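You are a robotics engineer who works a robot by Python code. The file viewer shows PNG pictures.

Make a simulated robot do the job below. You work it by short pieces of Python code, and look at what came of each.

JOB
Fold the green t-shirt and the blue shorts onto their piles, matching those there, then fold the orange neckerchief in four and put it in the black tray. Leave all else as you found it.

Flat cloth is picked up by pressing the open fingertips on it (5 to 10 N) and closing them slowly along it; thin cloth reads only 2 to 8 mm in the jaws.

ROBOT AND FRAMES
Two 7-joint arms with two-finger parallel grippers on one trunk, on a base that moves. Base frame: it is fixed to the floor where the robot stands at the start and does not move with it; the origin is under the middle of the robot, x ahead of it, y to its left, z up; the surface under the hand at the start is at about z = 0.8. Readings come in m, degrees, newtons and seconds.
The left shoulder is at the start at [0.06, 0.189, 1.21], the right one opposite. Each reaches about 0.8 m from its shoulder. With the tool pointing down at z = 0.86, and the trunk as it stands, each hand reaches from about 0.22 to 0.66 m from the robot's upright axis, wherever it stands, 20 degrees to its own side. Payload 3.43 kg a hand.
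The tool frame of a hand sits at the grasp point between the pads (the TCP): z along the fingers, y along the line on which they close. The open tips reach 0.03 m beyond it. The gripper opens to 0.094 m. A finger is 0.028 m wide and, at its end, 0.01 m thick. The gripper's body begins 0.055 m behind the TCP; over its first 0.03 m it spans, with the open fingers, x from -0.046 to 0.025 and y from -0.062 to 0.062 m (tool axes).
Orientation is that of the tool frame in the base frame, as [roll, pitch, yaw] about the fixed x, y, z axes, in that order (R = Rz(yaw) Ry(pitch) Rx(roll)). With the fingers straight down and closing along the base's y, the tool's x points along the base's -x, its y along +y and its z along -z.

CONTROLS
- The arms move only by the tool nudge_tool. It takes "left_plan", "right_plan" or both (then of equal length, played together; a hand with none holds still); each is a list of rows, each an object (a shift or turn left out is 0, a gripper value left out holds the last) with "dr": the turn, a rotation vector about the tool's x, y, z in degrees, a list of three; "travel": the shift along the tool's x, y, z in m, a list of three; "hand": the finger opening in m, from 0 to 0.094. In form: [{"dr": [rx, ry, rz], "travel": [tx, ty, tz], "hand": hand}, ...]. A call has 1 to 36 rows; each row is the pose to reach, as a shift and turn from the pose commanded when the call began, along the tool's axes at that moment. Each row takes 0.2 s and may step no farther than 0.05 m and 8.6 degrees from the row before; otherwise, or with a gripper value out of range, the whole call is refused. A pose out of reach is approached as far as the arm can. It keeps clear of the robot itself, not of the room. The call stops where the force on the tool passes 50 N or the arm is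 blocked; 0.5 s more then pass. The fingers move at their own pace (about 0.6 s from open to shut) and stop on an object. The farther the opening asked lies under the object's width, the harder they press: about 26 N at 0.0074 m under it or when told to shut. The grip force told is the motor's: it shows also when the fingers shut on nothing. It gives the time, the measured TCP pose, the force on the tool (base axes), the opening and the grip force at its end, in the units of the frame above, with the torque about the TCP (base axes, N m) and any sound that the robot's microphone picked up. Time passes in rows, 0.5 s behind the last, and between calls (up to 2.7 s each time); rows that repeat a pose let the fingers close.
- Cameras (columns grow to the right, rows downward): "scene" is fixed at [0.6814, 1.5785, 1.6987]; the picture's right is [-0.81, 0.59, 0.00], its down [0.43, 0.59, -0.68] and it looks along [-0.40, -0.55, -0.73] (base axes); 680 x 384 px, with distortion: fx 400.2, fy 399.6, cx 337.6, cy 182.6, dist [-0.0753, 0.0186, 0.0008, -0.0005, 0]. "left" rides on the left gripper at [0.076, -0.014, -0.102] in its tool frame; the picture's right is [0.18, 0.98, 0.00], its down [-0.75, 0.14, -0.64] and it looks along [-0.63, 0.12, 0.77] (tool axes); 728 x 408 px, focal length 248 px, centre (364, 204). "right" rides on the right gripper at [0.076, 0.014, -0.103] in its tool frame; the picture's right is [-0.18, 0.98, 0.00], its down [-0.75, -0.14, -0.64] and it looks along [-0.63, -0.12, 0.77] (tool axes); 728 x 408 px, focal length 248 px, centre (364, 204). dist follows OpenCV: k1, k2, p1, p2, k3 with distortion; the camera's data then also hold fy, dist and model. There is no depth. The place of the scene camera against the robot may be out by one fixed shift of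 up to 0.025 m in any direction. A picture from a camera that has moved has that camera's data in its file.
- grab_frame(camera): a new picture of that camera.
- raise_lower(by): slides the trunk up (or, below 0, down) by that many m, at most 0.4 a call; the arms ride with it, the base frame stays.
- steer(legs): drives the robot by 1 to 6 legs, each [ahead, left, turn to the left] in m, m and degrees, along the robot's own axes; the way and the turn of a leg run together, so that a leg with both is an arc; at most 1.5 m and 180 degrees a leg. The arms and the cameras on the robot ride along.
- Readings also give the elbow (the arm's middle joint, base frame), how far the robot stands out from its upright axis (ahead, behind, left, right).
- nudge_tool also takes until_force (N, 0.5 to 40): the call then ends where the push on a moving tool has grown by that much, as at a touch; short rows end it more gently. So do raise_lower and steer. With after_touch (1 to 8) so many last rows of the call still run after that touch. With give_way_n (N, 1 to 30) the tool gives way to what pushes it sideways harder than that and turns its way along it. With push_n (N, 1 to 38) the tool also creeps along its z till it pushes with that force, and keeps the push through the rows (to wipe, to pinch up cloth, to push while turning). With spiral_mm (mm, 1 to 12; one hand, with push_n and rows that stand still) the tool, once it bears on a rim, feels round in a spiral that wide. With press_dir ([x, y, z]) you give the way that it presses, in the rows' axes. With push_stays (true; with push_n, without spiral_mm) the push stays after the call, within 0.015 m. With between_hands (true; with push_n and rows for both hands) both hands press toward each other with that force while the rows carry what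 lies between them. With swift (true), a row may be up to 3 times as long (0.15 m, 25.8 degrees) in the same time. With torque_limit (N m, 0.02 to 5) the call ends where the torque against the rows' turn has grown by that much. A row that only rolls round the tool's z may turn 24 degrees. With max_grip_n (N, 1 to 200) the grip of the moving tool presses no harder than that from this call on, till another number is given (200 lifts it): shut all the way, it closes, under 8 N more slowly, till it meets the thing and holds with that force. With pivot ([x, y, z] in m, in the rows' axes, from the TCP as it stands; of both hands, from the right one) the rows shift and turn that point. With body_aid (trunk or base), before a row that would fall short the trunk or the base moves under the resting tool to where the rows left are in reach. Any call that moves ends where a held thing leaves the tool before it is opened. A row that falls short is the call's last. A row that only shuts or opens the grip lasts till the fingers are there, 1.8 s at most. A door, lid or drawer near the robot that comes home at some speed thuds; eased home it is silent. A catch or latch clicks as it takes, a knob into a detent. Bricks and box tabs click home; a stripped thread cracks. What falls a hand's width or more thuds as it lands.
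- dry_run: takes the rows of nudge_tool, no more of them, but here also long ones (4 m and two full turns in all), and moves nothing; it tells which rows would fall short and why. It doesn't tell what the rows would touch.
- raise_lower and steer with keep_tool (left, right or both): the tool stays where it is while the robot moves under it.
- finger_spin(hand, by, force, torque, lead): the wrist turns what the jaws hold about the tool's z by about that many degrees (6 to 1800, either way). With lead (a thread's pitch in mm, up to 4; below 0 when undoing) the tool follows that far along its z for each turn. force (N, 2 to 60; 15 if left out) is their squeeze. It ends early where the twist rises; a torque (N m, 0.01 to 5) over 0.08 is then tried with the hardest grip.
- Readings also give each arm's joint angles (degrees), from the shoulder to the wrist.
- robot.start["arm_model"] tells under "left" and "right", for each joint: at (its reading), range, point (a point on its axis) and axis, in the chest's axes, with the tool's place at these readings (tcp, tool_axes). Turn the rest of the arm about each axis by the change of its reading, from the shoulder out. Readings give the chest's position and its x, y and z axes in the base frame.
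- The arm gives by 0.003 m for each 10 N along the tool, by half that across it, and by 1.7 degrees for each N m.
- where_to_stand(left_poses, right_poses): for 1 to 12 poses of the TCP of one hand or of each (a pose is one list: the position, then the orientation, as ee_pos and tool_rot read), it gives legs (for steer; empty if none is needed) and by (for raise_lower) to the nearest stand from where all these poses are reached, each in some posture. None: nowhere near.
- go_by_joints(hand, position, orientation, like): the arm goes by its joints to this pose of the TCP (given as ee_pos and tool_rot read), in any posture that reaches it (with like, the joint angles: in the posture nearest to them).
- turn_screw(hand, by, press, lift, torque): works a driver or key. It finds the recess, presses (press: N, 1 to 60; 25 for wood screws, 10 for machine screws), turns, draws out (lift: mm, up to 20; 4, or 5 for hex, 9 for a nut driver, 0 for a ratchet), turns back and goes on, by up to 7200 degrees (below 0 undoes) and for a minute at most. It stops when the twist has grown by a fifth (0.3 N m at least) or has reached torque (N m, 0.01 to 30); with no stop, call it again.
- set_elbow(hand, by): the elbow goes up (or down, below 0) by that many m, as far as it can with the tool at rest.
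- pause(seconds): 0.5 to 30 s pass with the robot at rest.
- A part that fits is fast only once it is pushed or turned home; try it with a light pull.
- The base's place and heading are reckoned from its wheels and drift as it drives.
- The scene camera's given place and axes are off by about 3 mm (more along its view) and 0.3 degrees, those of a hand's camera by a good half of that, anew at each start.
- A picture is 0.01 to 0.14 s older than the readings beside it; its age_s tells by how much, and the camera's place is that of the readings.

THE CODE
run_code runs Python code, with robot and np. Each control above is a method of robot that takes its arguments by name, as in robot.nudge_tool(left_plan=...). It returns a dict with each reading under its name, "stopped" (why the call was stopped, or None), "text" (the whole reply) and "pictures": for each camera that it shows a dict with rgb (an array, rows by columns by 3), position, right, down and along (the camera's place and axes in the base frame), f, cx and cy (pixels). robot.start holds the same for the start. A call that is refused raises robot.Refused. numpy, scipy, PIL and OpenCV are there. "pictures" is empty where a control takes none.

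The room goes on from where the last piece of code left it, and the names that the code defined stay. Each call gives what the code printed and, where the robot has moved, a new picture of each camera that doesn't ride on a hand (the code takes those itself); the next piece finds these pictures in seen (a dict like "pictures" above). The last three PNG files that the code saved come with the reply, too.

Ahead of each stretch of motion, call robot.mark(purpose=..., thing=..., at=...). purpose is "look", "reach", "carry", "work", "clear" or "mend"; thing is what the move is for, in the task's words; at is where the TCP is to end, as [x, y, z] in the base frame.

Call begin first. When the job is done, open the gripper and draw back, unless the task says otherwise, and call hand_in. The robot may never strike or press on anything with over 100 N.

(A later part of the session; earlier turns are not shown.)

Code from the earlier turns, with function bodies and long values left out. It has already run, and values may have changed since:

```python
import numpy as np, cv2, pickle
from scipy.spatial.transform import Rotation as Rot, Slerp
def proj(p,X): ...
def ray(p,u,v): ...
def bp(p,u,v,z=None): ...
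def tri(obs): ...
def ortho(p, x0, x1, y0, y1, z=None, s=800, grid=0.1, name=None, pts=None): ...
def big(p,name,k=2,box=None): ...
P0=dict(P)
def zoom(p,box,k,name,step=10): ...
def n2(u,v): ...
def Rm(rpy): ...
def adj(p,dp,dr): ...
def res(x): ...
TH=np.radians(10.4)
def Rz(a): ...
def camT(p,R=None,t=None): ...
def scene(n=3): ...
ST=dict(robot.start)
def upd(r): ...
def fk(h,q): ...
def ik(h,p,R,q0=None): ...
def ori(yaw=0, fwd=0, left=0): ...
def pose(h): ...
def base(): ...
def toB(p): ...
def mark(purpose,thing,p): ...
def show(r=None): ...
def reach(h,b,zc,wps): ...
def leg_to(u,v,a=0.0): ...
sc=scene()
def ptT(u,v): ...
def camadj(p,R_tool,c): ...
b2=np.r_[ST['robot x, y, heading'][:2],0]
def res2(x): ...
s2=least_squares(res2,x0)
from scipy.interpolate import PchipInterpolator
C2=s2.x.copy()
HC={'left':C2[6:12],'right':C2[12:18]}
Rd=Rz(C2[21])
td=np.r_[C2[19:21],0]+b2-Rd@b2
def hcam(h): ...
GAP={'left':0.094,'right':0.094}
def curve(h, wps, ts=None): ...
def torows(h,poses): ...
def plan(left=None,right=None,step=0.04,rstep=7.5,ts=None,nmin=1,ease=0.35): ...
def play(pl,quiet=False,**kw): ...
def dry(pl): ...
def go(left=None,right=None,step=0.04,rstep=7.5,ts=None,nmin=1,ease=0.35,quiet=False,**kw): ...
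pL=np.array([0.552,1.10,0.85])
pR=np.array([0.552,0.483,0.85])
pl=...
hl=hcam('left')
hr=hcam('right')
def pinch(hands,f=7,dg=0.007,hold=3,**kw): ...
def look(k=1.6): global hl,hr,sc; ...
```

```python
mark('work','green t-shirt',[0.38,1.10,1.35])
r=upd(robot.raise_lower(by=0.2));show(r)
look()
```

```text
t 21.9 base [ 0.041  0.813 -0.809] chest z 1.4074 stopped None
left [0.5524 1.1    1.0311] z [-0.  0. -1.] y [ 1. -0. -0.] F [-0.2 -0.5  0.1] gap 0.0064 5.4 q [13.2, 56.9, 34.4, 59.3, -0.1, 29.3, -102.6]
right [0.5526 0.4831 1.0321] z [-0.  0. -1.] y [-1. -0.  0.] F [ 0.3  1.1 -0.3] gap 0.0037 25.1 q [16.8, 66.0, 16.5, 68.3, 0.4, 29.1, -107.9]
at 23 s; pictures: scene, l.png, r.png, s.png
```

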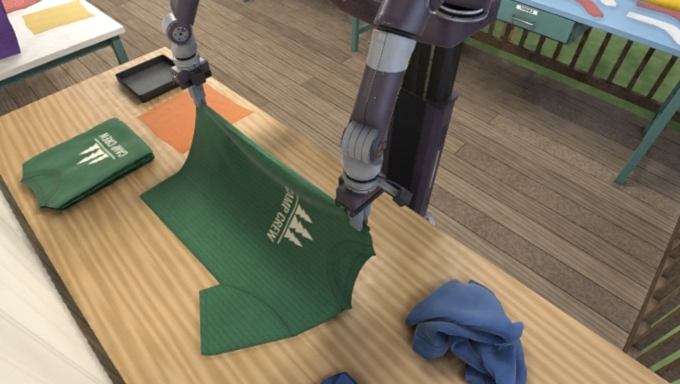

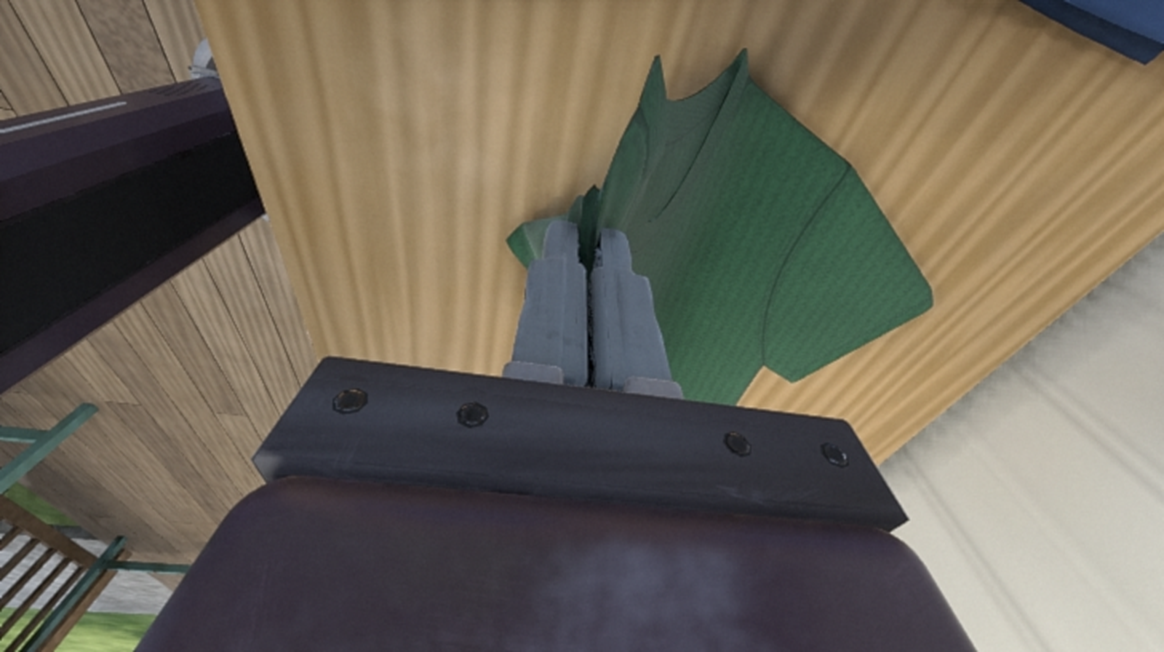

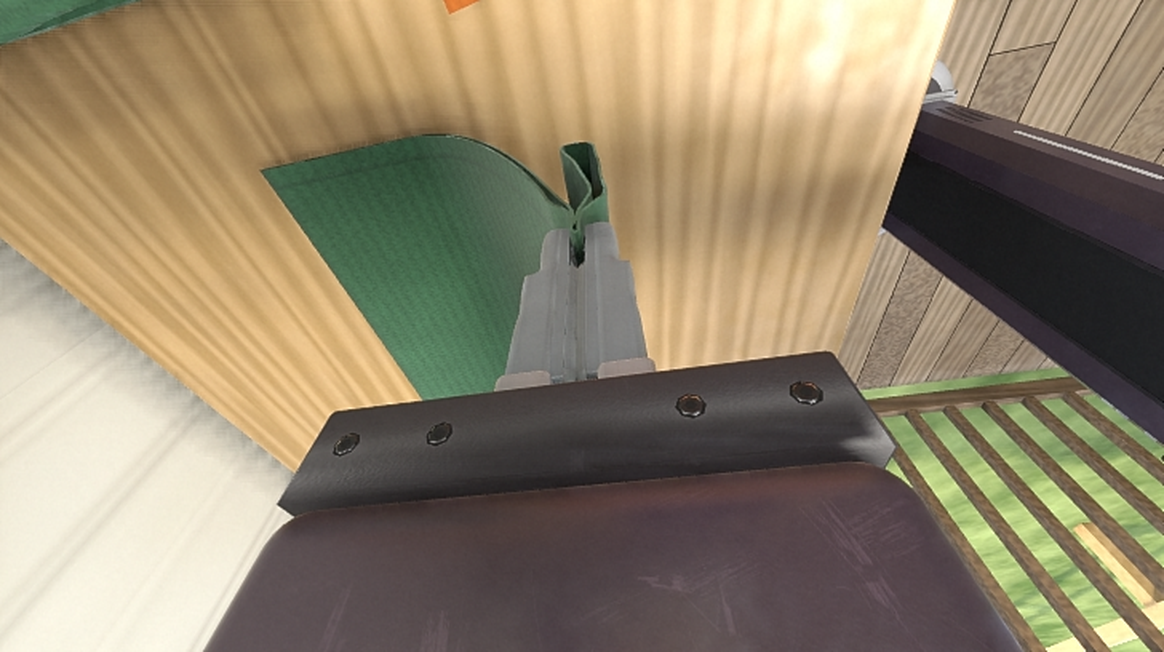

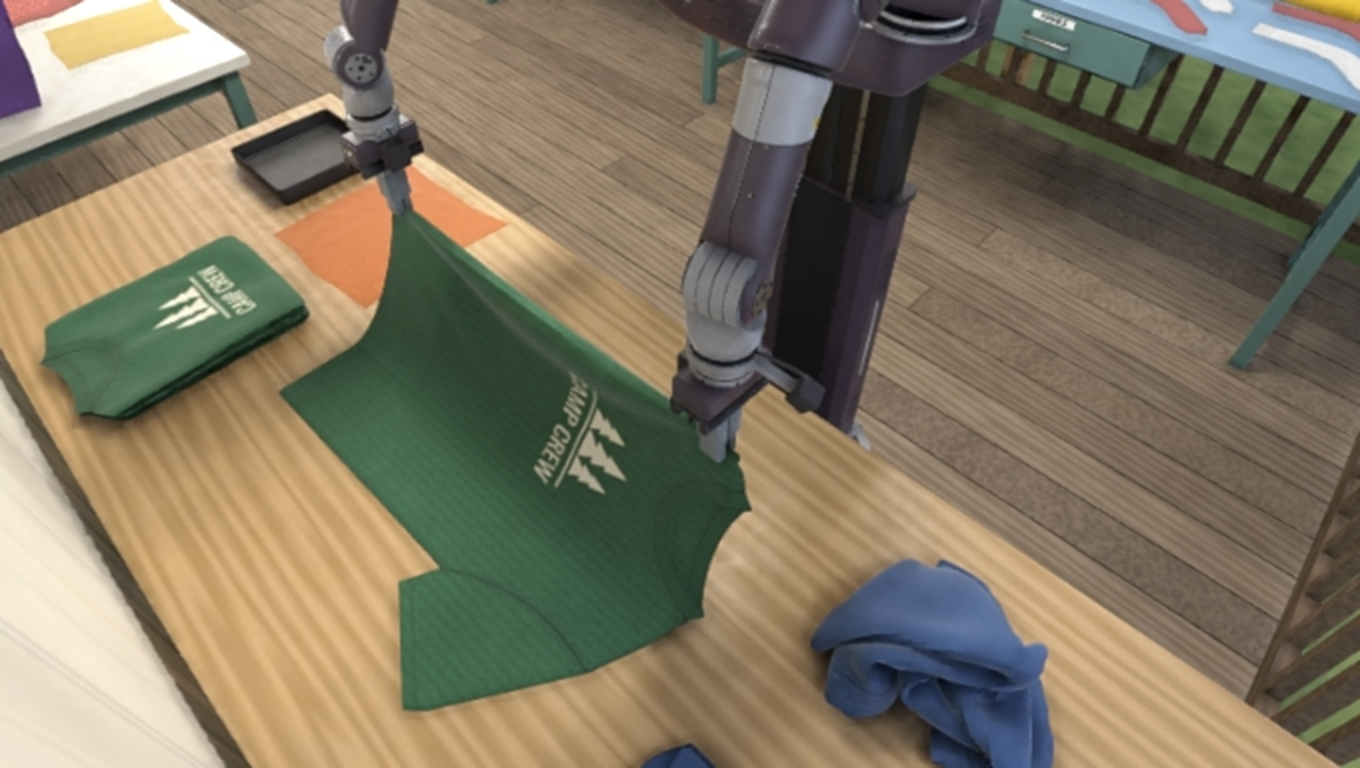

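```python
pl=plan(left=[([0.47,1.102,1.16],ori(-90,4),0),([0.39,1.103,1.345],ori(-90,12),0)],right=[([0.47,0.481,1.16],ori(90,4),0),([0.39,0.480,1.345],ori(90,12),0)],step=0.03,ease=0.6)
dry(pl); play(pl); look()
```

```text
dry 19 every row is in reach
rows 19
t 27.5 base [ 0.041  0.813 -0.809] chest z 1.4122 stopped None
left [0.3885 1.1031 1.3456] z [ 0.21 -0.   -0.98] y [0.98 0.   0.21] F [-0.  -1.2 -0.8] gap 0.0064 5.6 q [24.0, -16.7, 35.2, 114.1, 8.4, 36.6, -119.6]
right [0.3883 0.4799 1.3459] z [ 0.2   0.   -0.98] y [-0.98 -0.   -0.2 ] F [ 0.5  1.5 -0.4] gap 0.0037 26.1 q [29.7, -2.6, 17.8, 120.1, 10.3, 34.9, -128.3]
  > left joints allow a turn about the tool's z of: [50.0, -290.0]
  > right joints allow a turn about the tool's z of: [300.0, -40.0]
at 28 s; pictures: scene, l.png, r.png, s.png
```

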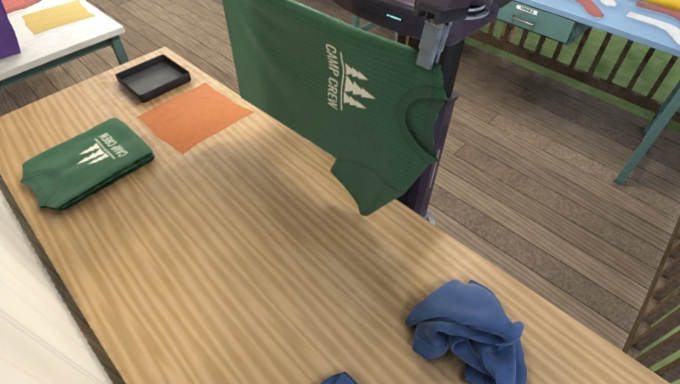

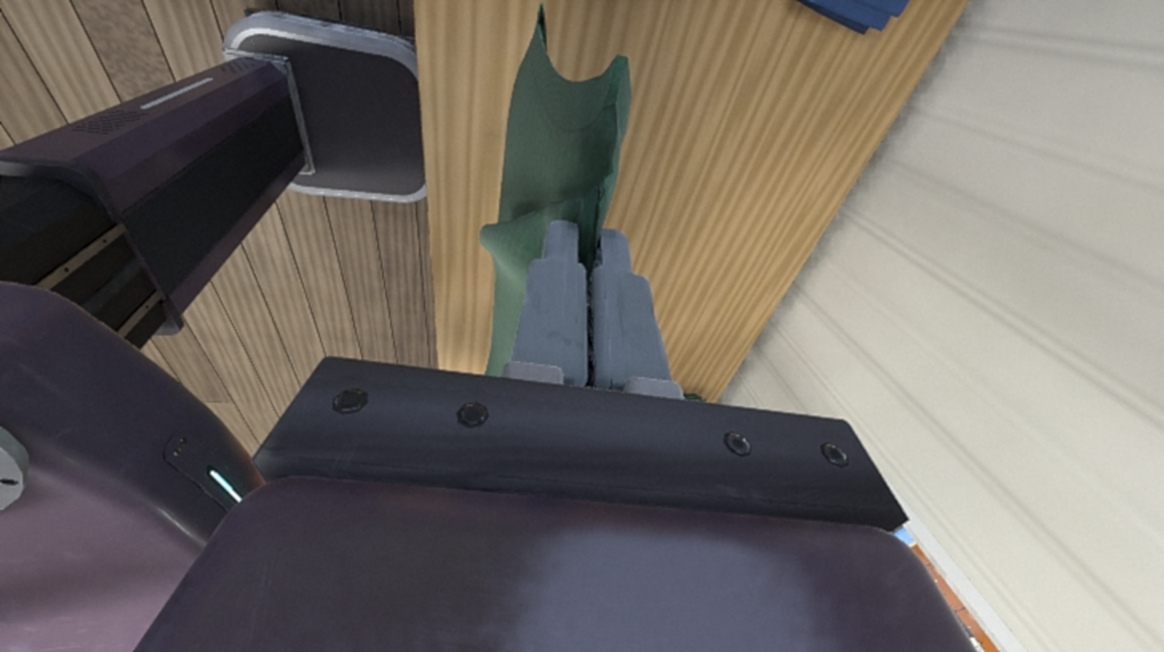

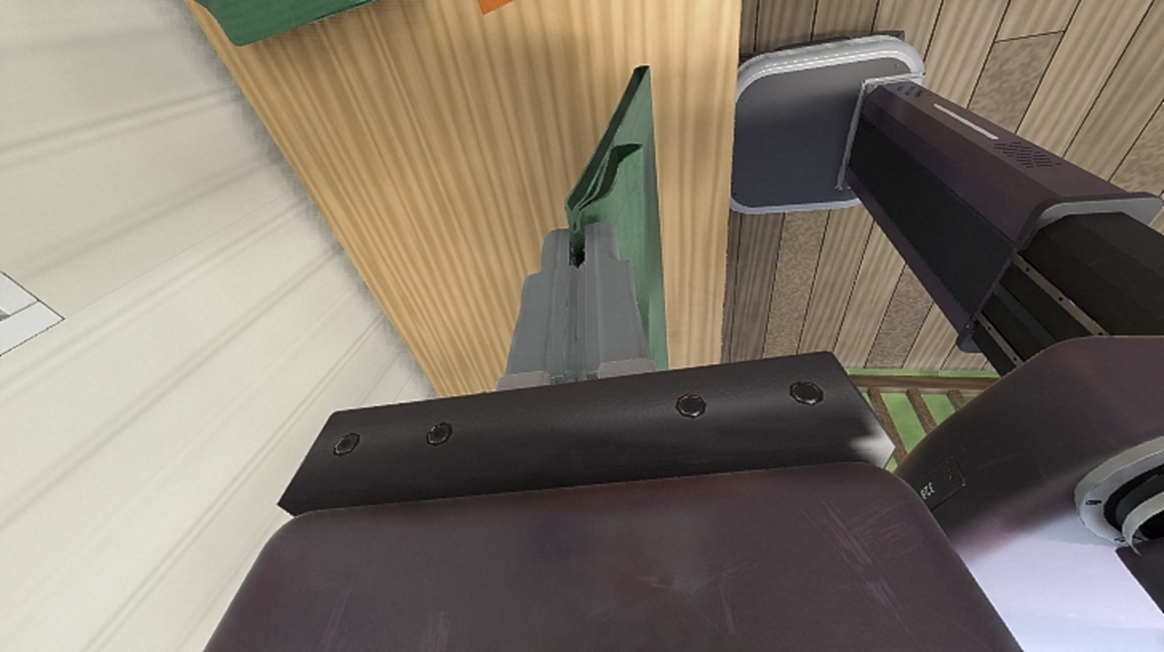

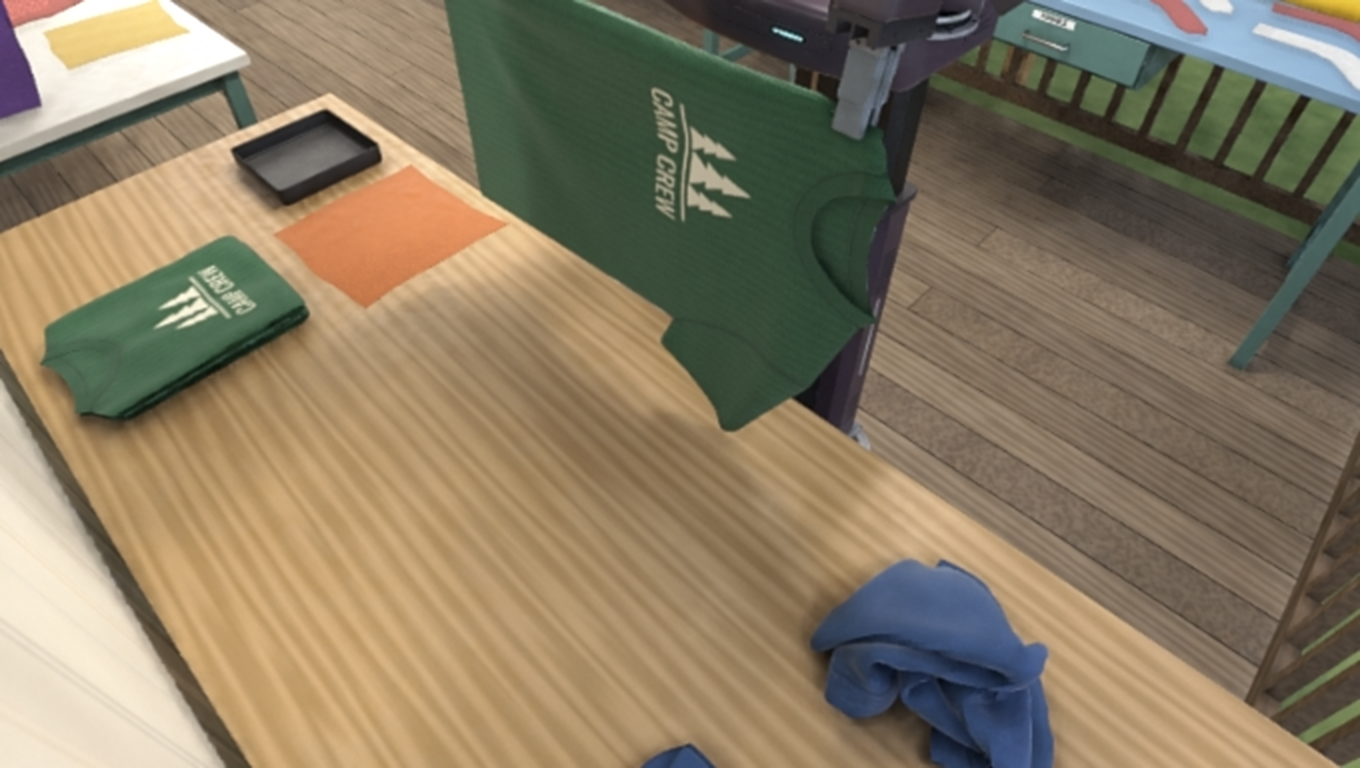

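```python
def nk(u,v,k=1.6): return ((u+.5)/k-.5,(v+.5)/k-.5)
print('base',base())
print(tri([(hl,*nk(289,58)),(hr,*nk(843,190))]))
print(tri([(hl,*nk(314,172)),(hr,*nk(866,84))]))
print(tri([(hl,*nk(120,210)),(hr,*nk(966,342))]))
print(tri([(hl,*nk(172,325)),(hr,*nk(1035,222))]))
d=ray(sc,*n2(729,430)); print([np.round(sc['position']+d*(u-sc['position'][0])/d[0],3) for u in(0.37,0.39,0.41)])
big(hl,'l.png',4,(0,0,300,230));big(hr,'r.png',4,(430,0,728,250))
```

```text
base [ 0.04122519  0.81280464 -0.80897618]
(array([-0.04123597,  0.93767835,  0.23415424]), [array([1. , 0.2]), array([0.7, 0. ])])
(array([-0.04063857,  0.67609516,  0.23858609]), [array([2.1, 0.1]), array([ 2.4, -0.2])])
(array([-0.0301774 ,  0.89036252,  0.91319636]), [array([ 1.2, -0.1]), array([0.8, 0.2])])
(array([-0.04854911,  0.70695515,  0.90065291]), [array([ 5.3, -1.4]), array([6.7, 1.1])])
[array([0.37 , 0.974, 0.756]), array([0.39 , 0.989, 0.788]), array([0.41 , 1.005, 0.82 ])]
at 28 s; pictures: l.png, r.png
```

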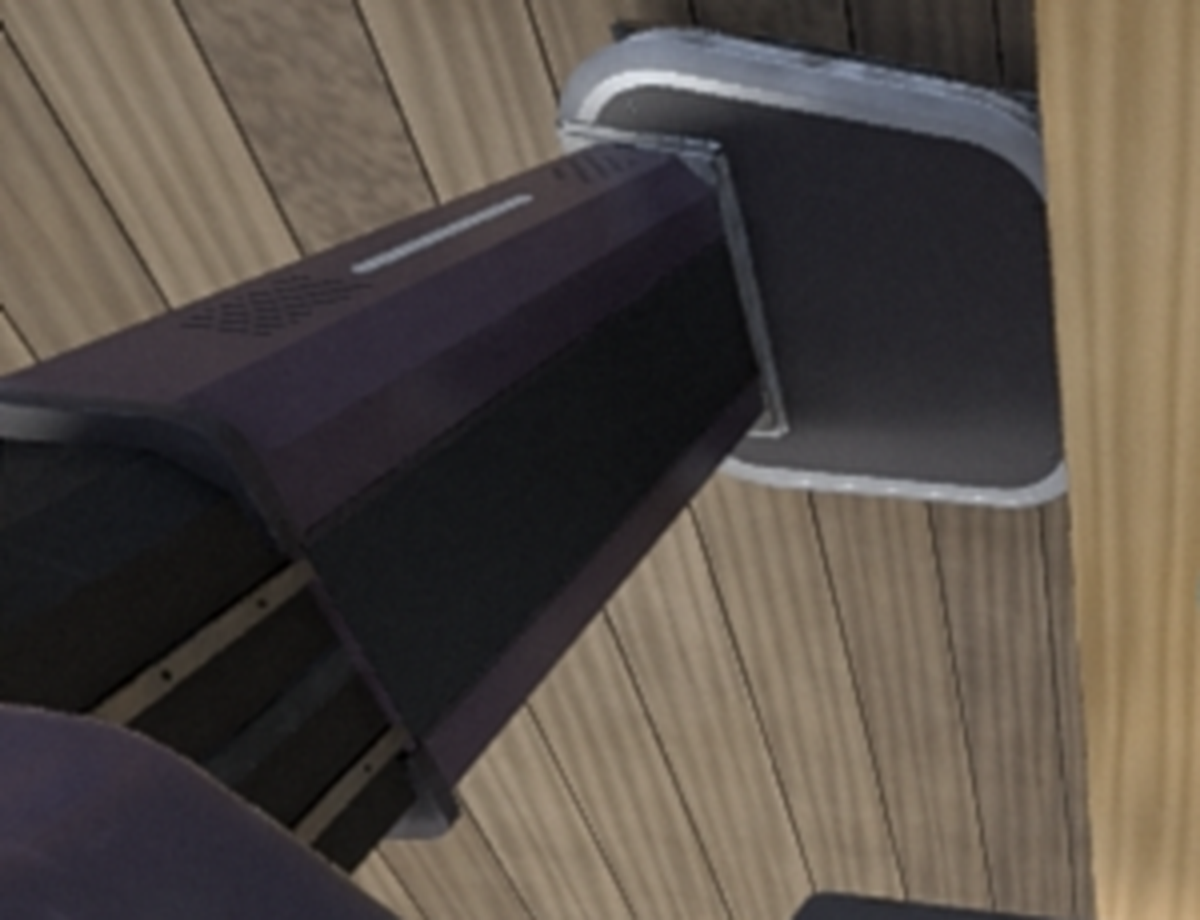

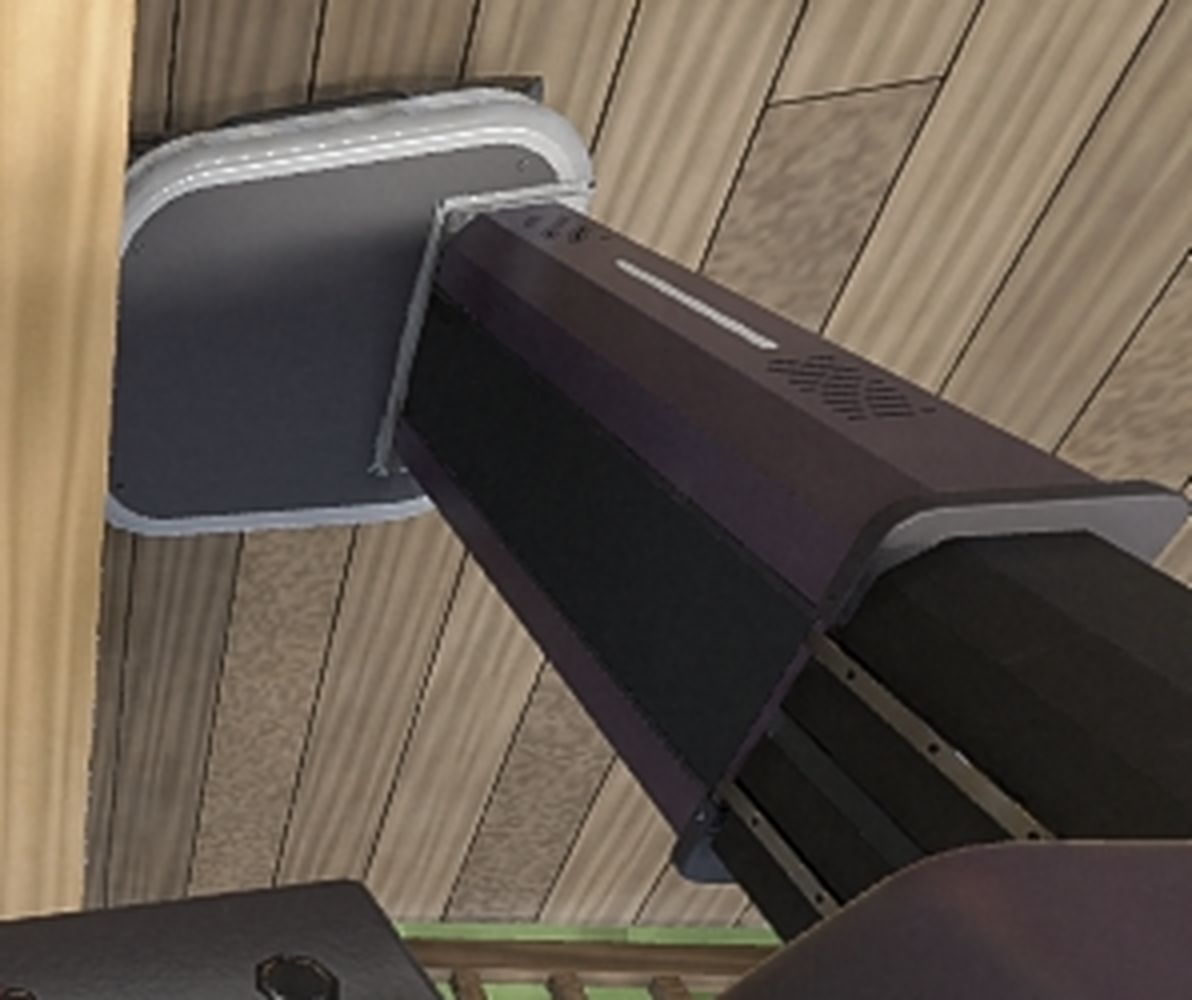

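```python
big(hl,'l.png',6,(280,0,440,180));big(sc,'s.png',6,(300,120,460,240))
print(tri([(hl,*nk(622,58)),(sc,*n2(729,430))]))
print(tri([(hl,*nk(622,58)),(sc,*n2(872,320))]))
print(tri([(hl,*nk(541,5)),(sc,*n2(893,197))]))
for z in(0.803,0.82,0.84): 
    X=bp(sc,*n2(729,430),z); print(X,proj(hl,X),proj(hr,X))
```

```text
(array([0.51139316, 1.11276084, 0.99093799]), [array([ 2.7, 18.2]), array([10.6,  4.8])])
(array([0.43794908, 1.16785766, 1.16869891]), [array([ -0.9, -20.1]), array([-7.3, -3.7])])
(array([0.38270531, 1.16215043, 1.26699962]), [array([ 5.2, 23.9]), array([5.9, 1.8])])
[0.39929247 0.99651536 0.803     ] [312.39246946  83.7812249 ] [422.2116965  213.41539578]
[0.40999074 1.00470799 0.82      ] [317.68727758  82.96141048] [418.90567757 218.50146862]
[0.42257694 1.01434637 0.84      ] [324.26878519  81.94237169] [414.97309791 224.55146017]
at 28 s; pictures: l.png, s.png
```

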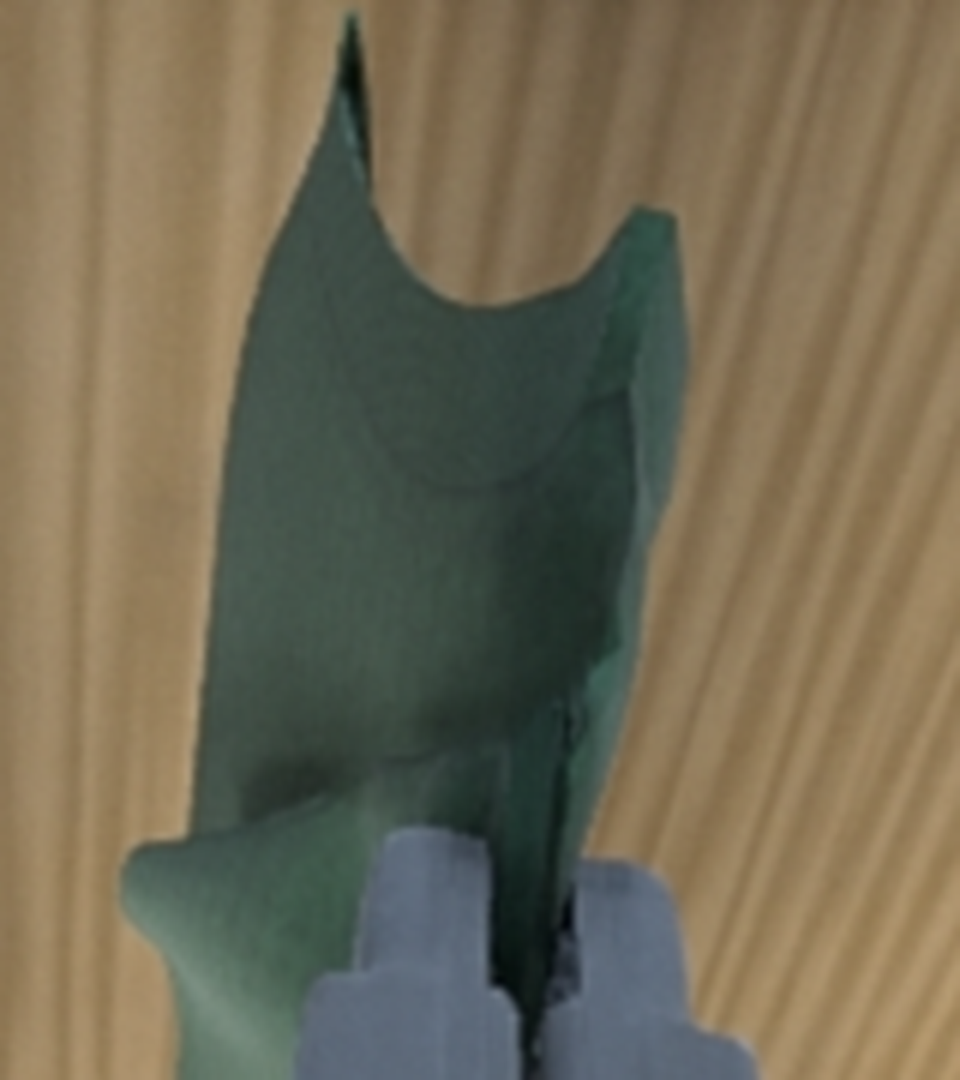

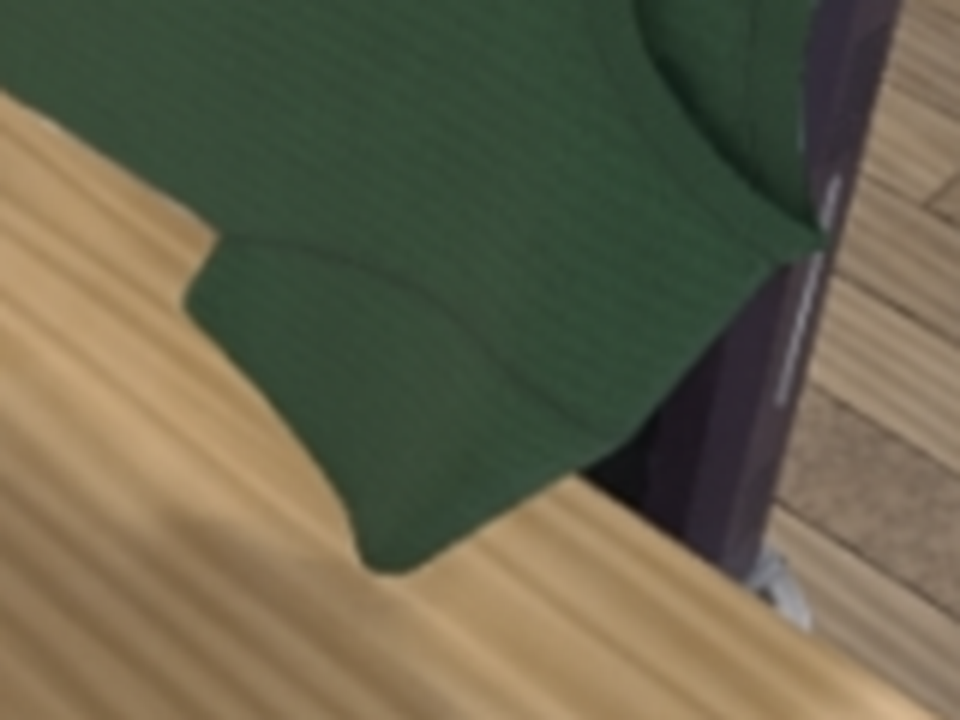

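```python
def two(wps,vl=1.103,vr=0.480,g=0):
    return dict(left=[([u,vl,z],ori(-90,t),g) for u,z,t in wps],right=[([u,vr,z],ori(90,t),g) for u,z,t in wps])
pl1=plan(**two([(0.33,1.362,8)]),step=0.015,ease=0.7); dry(pl1)
pl1b=plan(**two([(0.335,1.355,2)]),step=0.015,ease=0.7); dry(pl1b)
```

```text
dry 7 every row is in reach
dry 6 every row is in reach
at 28 s; pictures: scene
```

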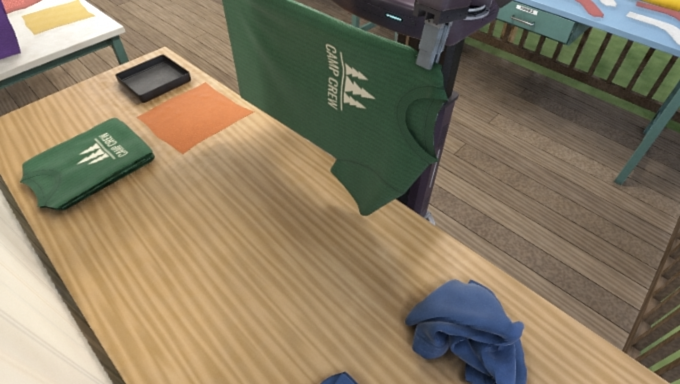

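```python
mark('work','green t-shirt',[0.58,1.103,1.15])
pl=plan(**two([(0.325,1.362,6),(0.36,1.338,5),(0.42,1.29,3),(0.58,1.15,0)]),ts=[0.30,0.50,0.66,1.0],step=0.025,ease=0.3)
dry(pl);play(pl);look()
```

```text
dry 27 every row is in reach
rows 27
t 33.9 base [ 0.041  0.813 -0.809] chest z 1.4156 stopped None
left [0.5803 1.1029 1.15  ] z [ 0.  0. -1.] y [ 1.   -0.01  0.  ] F [-0.  -1.3 -0.3] gap 0.0064 5.5 q [12.8, 48.5, 22.3, 68.9, -0.2, 40.1, -102.3]
right [0.5812 0.4789 1.1513] z [ 0.01  0.   -1.  ] y [-1.    0.   -0.01] F [ 0.1  1.6 -0.5] gap 0.0037 26.1 q [16.3, 54.7, 12.6, 71.0, 0.5, 41.1, -107.3]
  > left joints allow a turn about the tool's z of: [70.0, -270.0]
  > right joints allow a turn about the tool's z of: [280.0, -60.0]
at 36 s; pictures: scene, l.png, r.png, s.png
```

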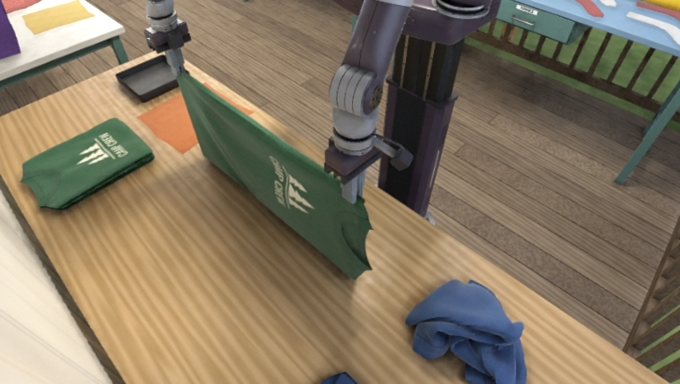

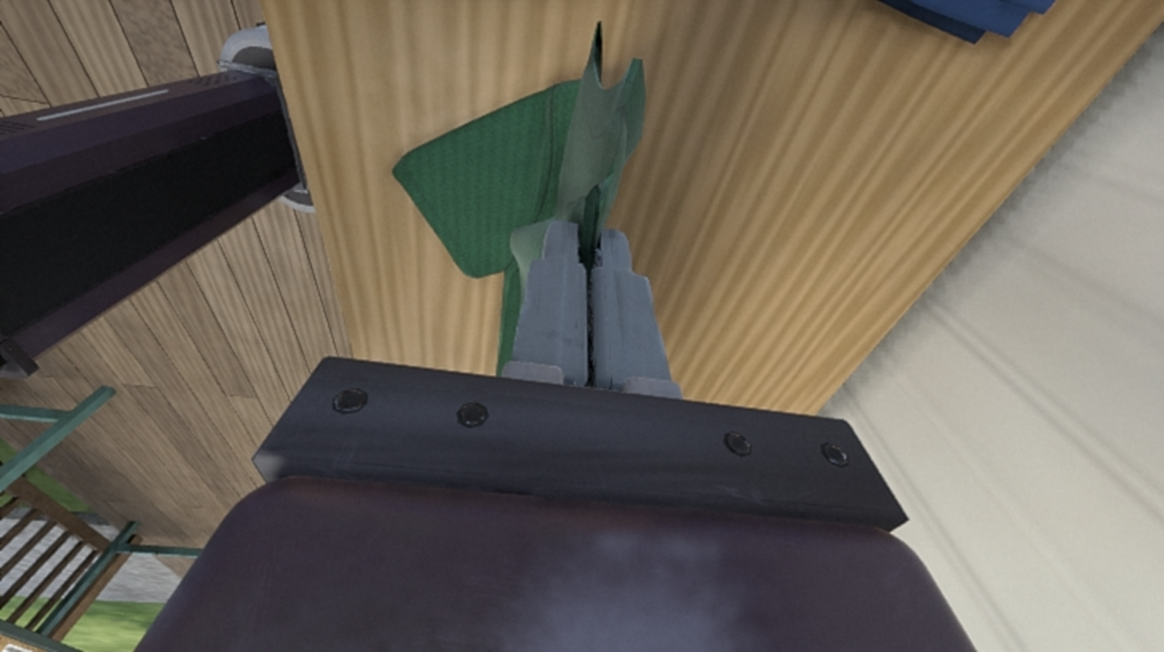

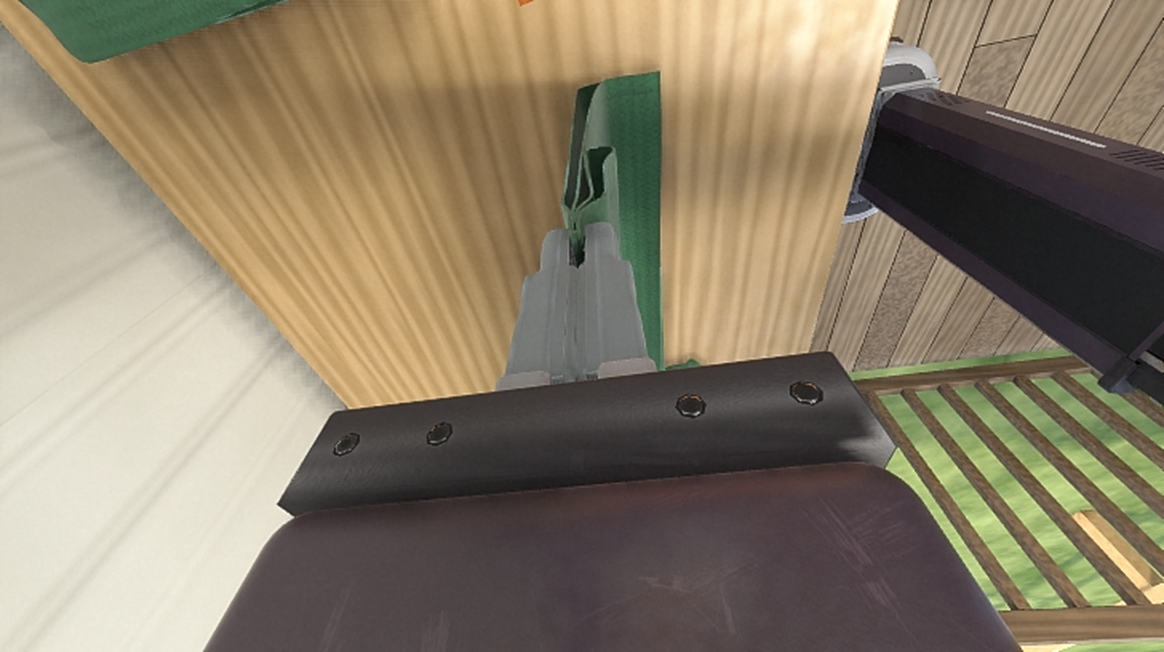

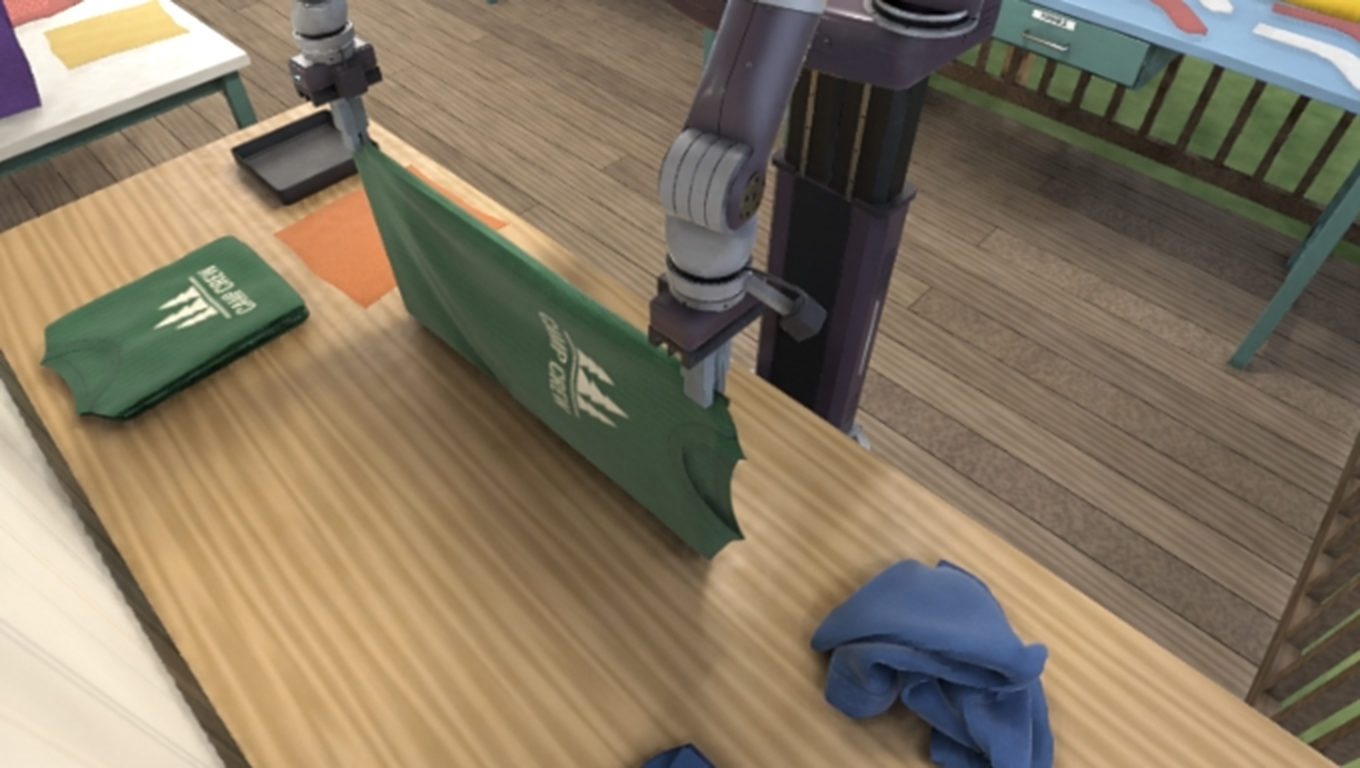

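```python
mark('work','green t-shirt',[0.89,1.103,0.845])
print(bp(hl,*nk(393,172)),bp(hr,*nk(660,71)))
L=leg_to(0.315,0.80,0);print(L)
r=upd(robot.steer(legs=[L],keep_tool='both'));show(r);look()
```

```text
[0.38980693 0.99349899 0.803     ] [0.51402651 0.46695318 0.803     ]
[0.2739, -0.0109, 0.81]
t 41.7 base [ 0.318  0.798 -0.009] chest z 1.4152 stopped None
left [0.5775 1.1027 1.1499] z [ 0.    0.01 -1.  ] y [ 1. -0.  0.] F [ 0.1 -1.2 -0.4] gap 0.0064 5.1 q [29.1, 11.5, 47.2, 119.0, -4.1, 2.0, -115.2]
right [0.5773 0.4787 1.1508] z [ 0.01 -0.   -1.  ] y [-1.    0.01 -0.01] F [ 0.4  1.4 -0.2] gap 0.0037 26.3 q [33.6, 15.7, 41.5, 120.6, 5.6, 1.7, -128.7]
at 42 s; pictures: scene, l.png, r.png, s.png
```

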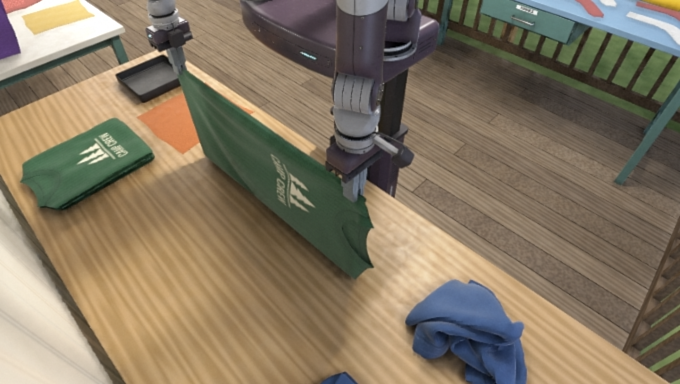

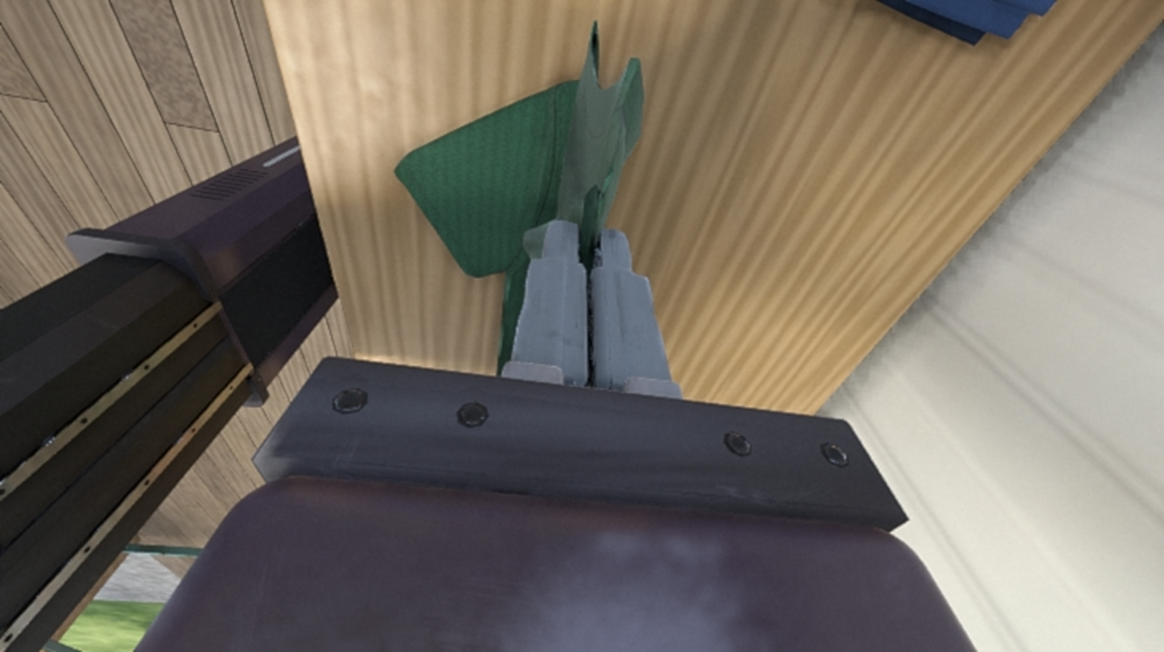

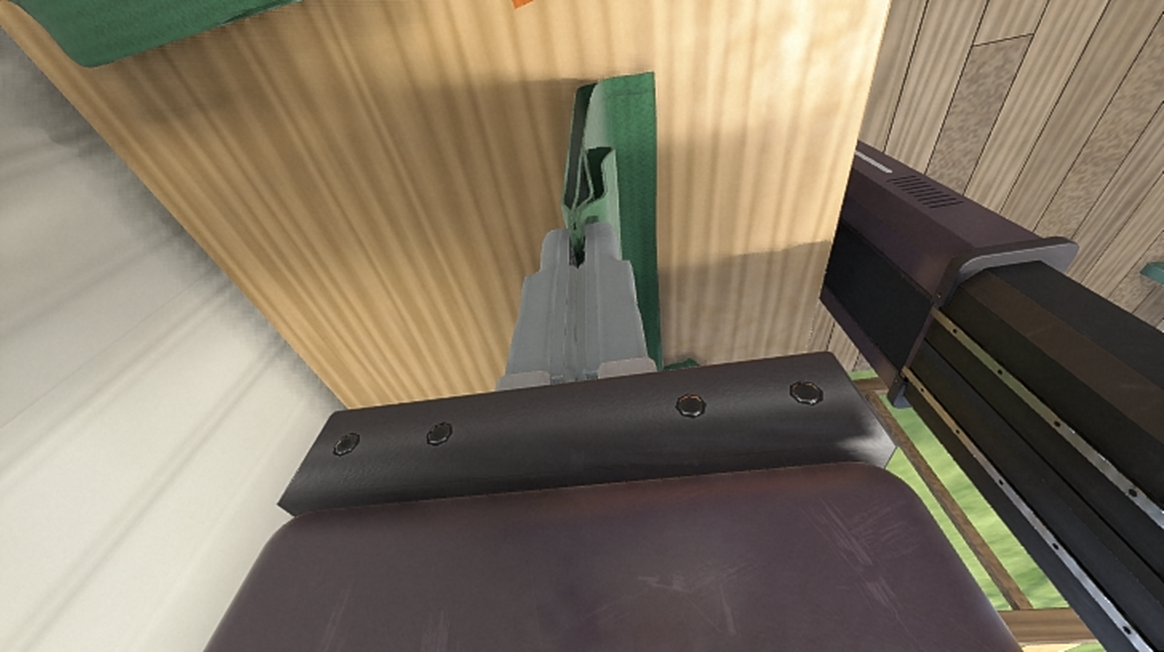

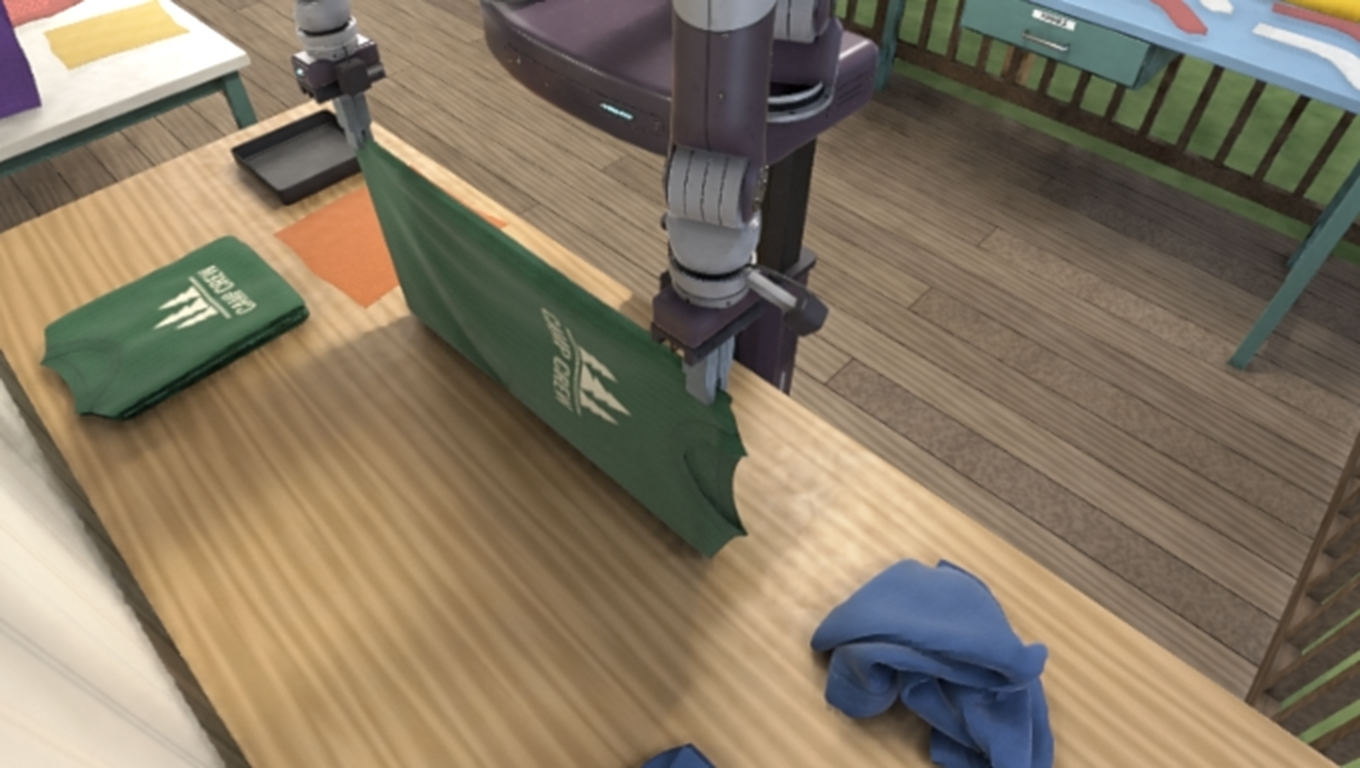

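```python
r=upd(robot.raise_lower(by=-0.14,keep_tool='both'));show(r)
pl=plan(**two([(0.70,1.095,0),(0.81,0.985,0),(0.872,0.89,0),(0.887,0.846,0)]),step=0.03,ease=0.6)
dry(pl)
```

```text
t 46.5 base [ 0.318  0.798 -0.009] chest z 1.3488 stopped None
left [0.5775 1.1028 1.151 ] z [ 0.  0. -1.] y [ 1. -0.  0.] F [-0.1 -1.2 -0.5] gap 0.0064 4.8 q [29.2, -3.8, 44.6, 122.3, -0.2, 16.5, -119.2]
right [0.5773 0.4788 1.152 ] z [ 0.01 -0.   -1.  ] y [-1.    0.01 -0.01] F [ 0.1  1.6 -0.6] gap 0.0037 25.8 q [33.5, 0.9, 39.1, 123.7, 0.8, 15.8, -123.9]
  > right hand out of reach, approached as far as the arm can: row 1
dry 25 left hand would fall short: row 24, 25 (row 24: joint 6 at its end (1 is at the shoulder); short by 0.006 m and 0.0 degrees; the last pose is in reach with the trunk moved by -0.15 m; with body_aid the robot looks for a place from which the rows are in reach)
right hand would fall short: row 23, 24, 25 (row 23: the arm would meet the robot's body; short by 0.004 m and 0.0 degrees; the last pose is in reach with the trunk moved by -0.15 m; with body_aid the robot looks for a place from which the rows are in reach)
at 47 s; pictures: scene
```

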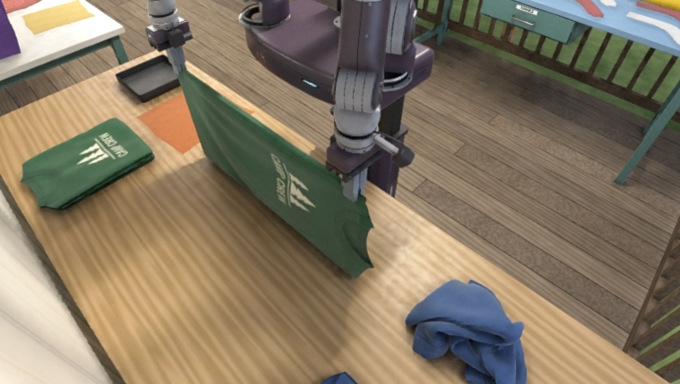

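```python
rr=robot.dry_run(**{h+'_plan':torows(h,o) for h,o in pl.items()})
if 'every row' in rr['text']:
    play(pl);look()
else: print(rr['text'])
```

```text
left hand would fall short: row 24, 25 (row 24: joint 6 at its end (1 is at the shoulder); short by 0.006 m and 0.0 degrees; the last pose is in reach with the trunk moved by -0.15 m; with body_aid the robot looks for a place from which the rows are in reach)
right hand would fall short: row 23, 24, 25 (row 23: the arm would meet the robot's body; short by 0.004 m and 0.0 degrees; the last pose is in reach with the trunk moved by -0.15 m; with body_aid the robot looks for a place from which the rows are in reach)
at 47 s; pictures: scene
```

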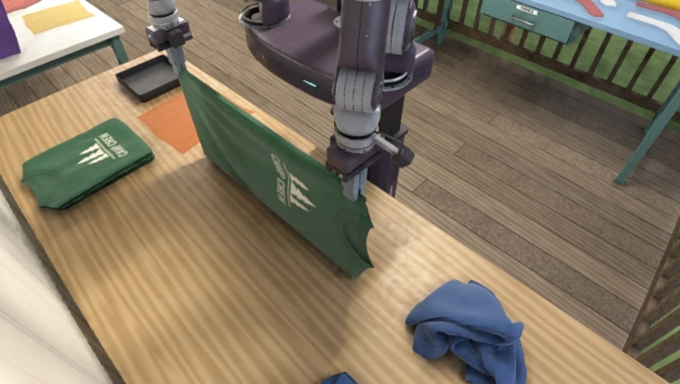

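```python
def ok(pl):
    n=len(next(iter(pl.values()))); k=int(np.ceil(n/36)); idx=sorted(set(list(range(k-1,n,k))+[n-1]))[-36:]
    t=robot.dry_run(**{h+'_plan':torows(h,[o[i] for i in idx]) for h,o in pl.items()})['text']
    if 'every row' not in t: print('DRY',n,t); return False
    return True
pl=plan(**two([(0.70,1.10,0),(0.81,1.005,0),(0.872,0.93,0)]),step=0.03,ease=0.6)
if ok(pl):
    play(pl)
    r=upd(robot.raise_lower(by=-0.082));show(r);look()
```

```text
rows 21
t 51.2 base [ 0.318  0.798 -0.009] chest z 1.3489 stopped None
left [0.8723 1.1022 0.9295] z [ 0.  0. -1.] y [ 1. -0.  0.] F [-1.1 -0.9 -0.1] gap 0.0064 5.2 q [12.8, 79.0, 19.0, 42.5, -0.1, 39.2, -103.0]
right [0.8724 0.48   0.9291] z [-0.  0. -1.] y [-1. -0.  0.] F [ 0.1  1.3 -0.2] gap 0.0037 26.2 q [15.0, 81.6, 15.0, 43.2, 0.3, 40.2, -105.4]
  > left joints allow a turn about the tool's z of: [70.0, -270.0]
  > right joints allow a turn about the tool's z of: [270.0, -60.0]
t 53.0 base [ 0.318  0.798 -0.009] chest z 1.2715 stopped None
left [0.8715 1.1025 0.8484] z [ 0.  0. -1.] y [ 1. -0.  0.] F [-0.4 -0.2  1. ] gap 0.0064 4.6 q [12.8, 80.0, 18.6, 41.7, -0.1, 39.3, -103.0]
right [0.8715 0.4799 0.8487] z [-0.  0. -1.] y [-1. -0.  0.] F [0.2 0.5 2.1] gap 0.0037 26.0 q [15.0, 82.9, 13.4, 43.5, 0.3, 40.2, -105.4]
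at 53 s; pictures: scene, l.png, r.png, s.png
```

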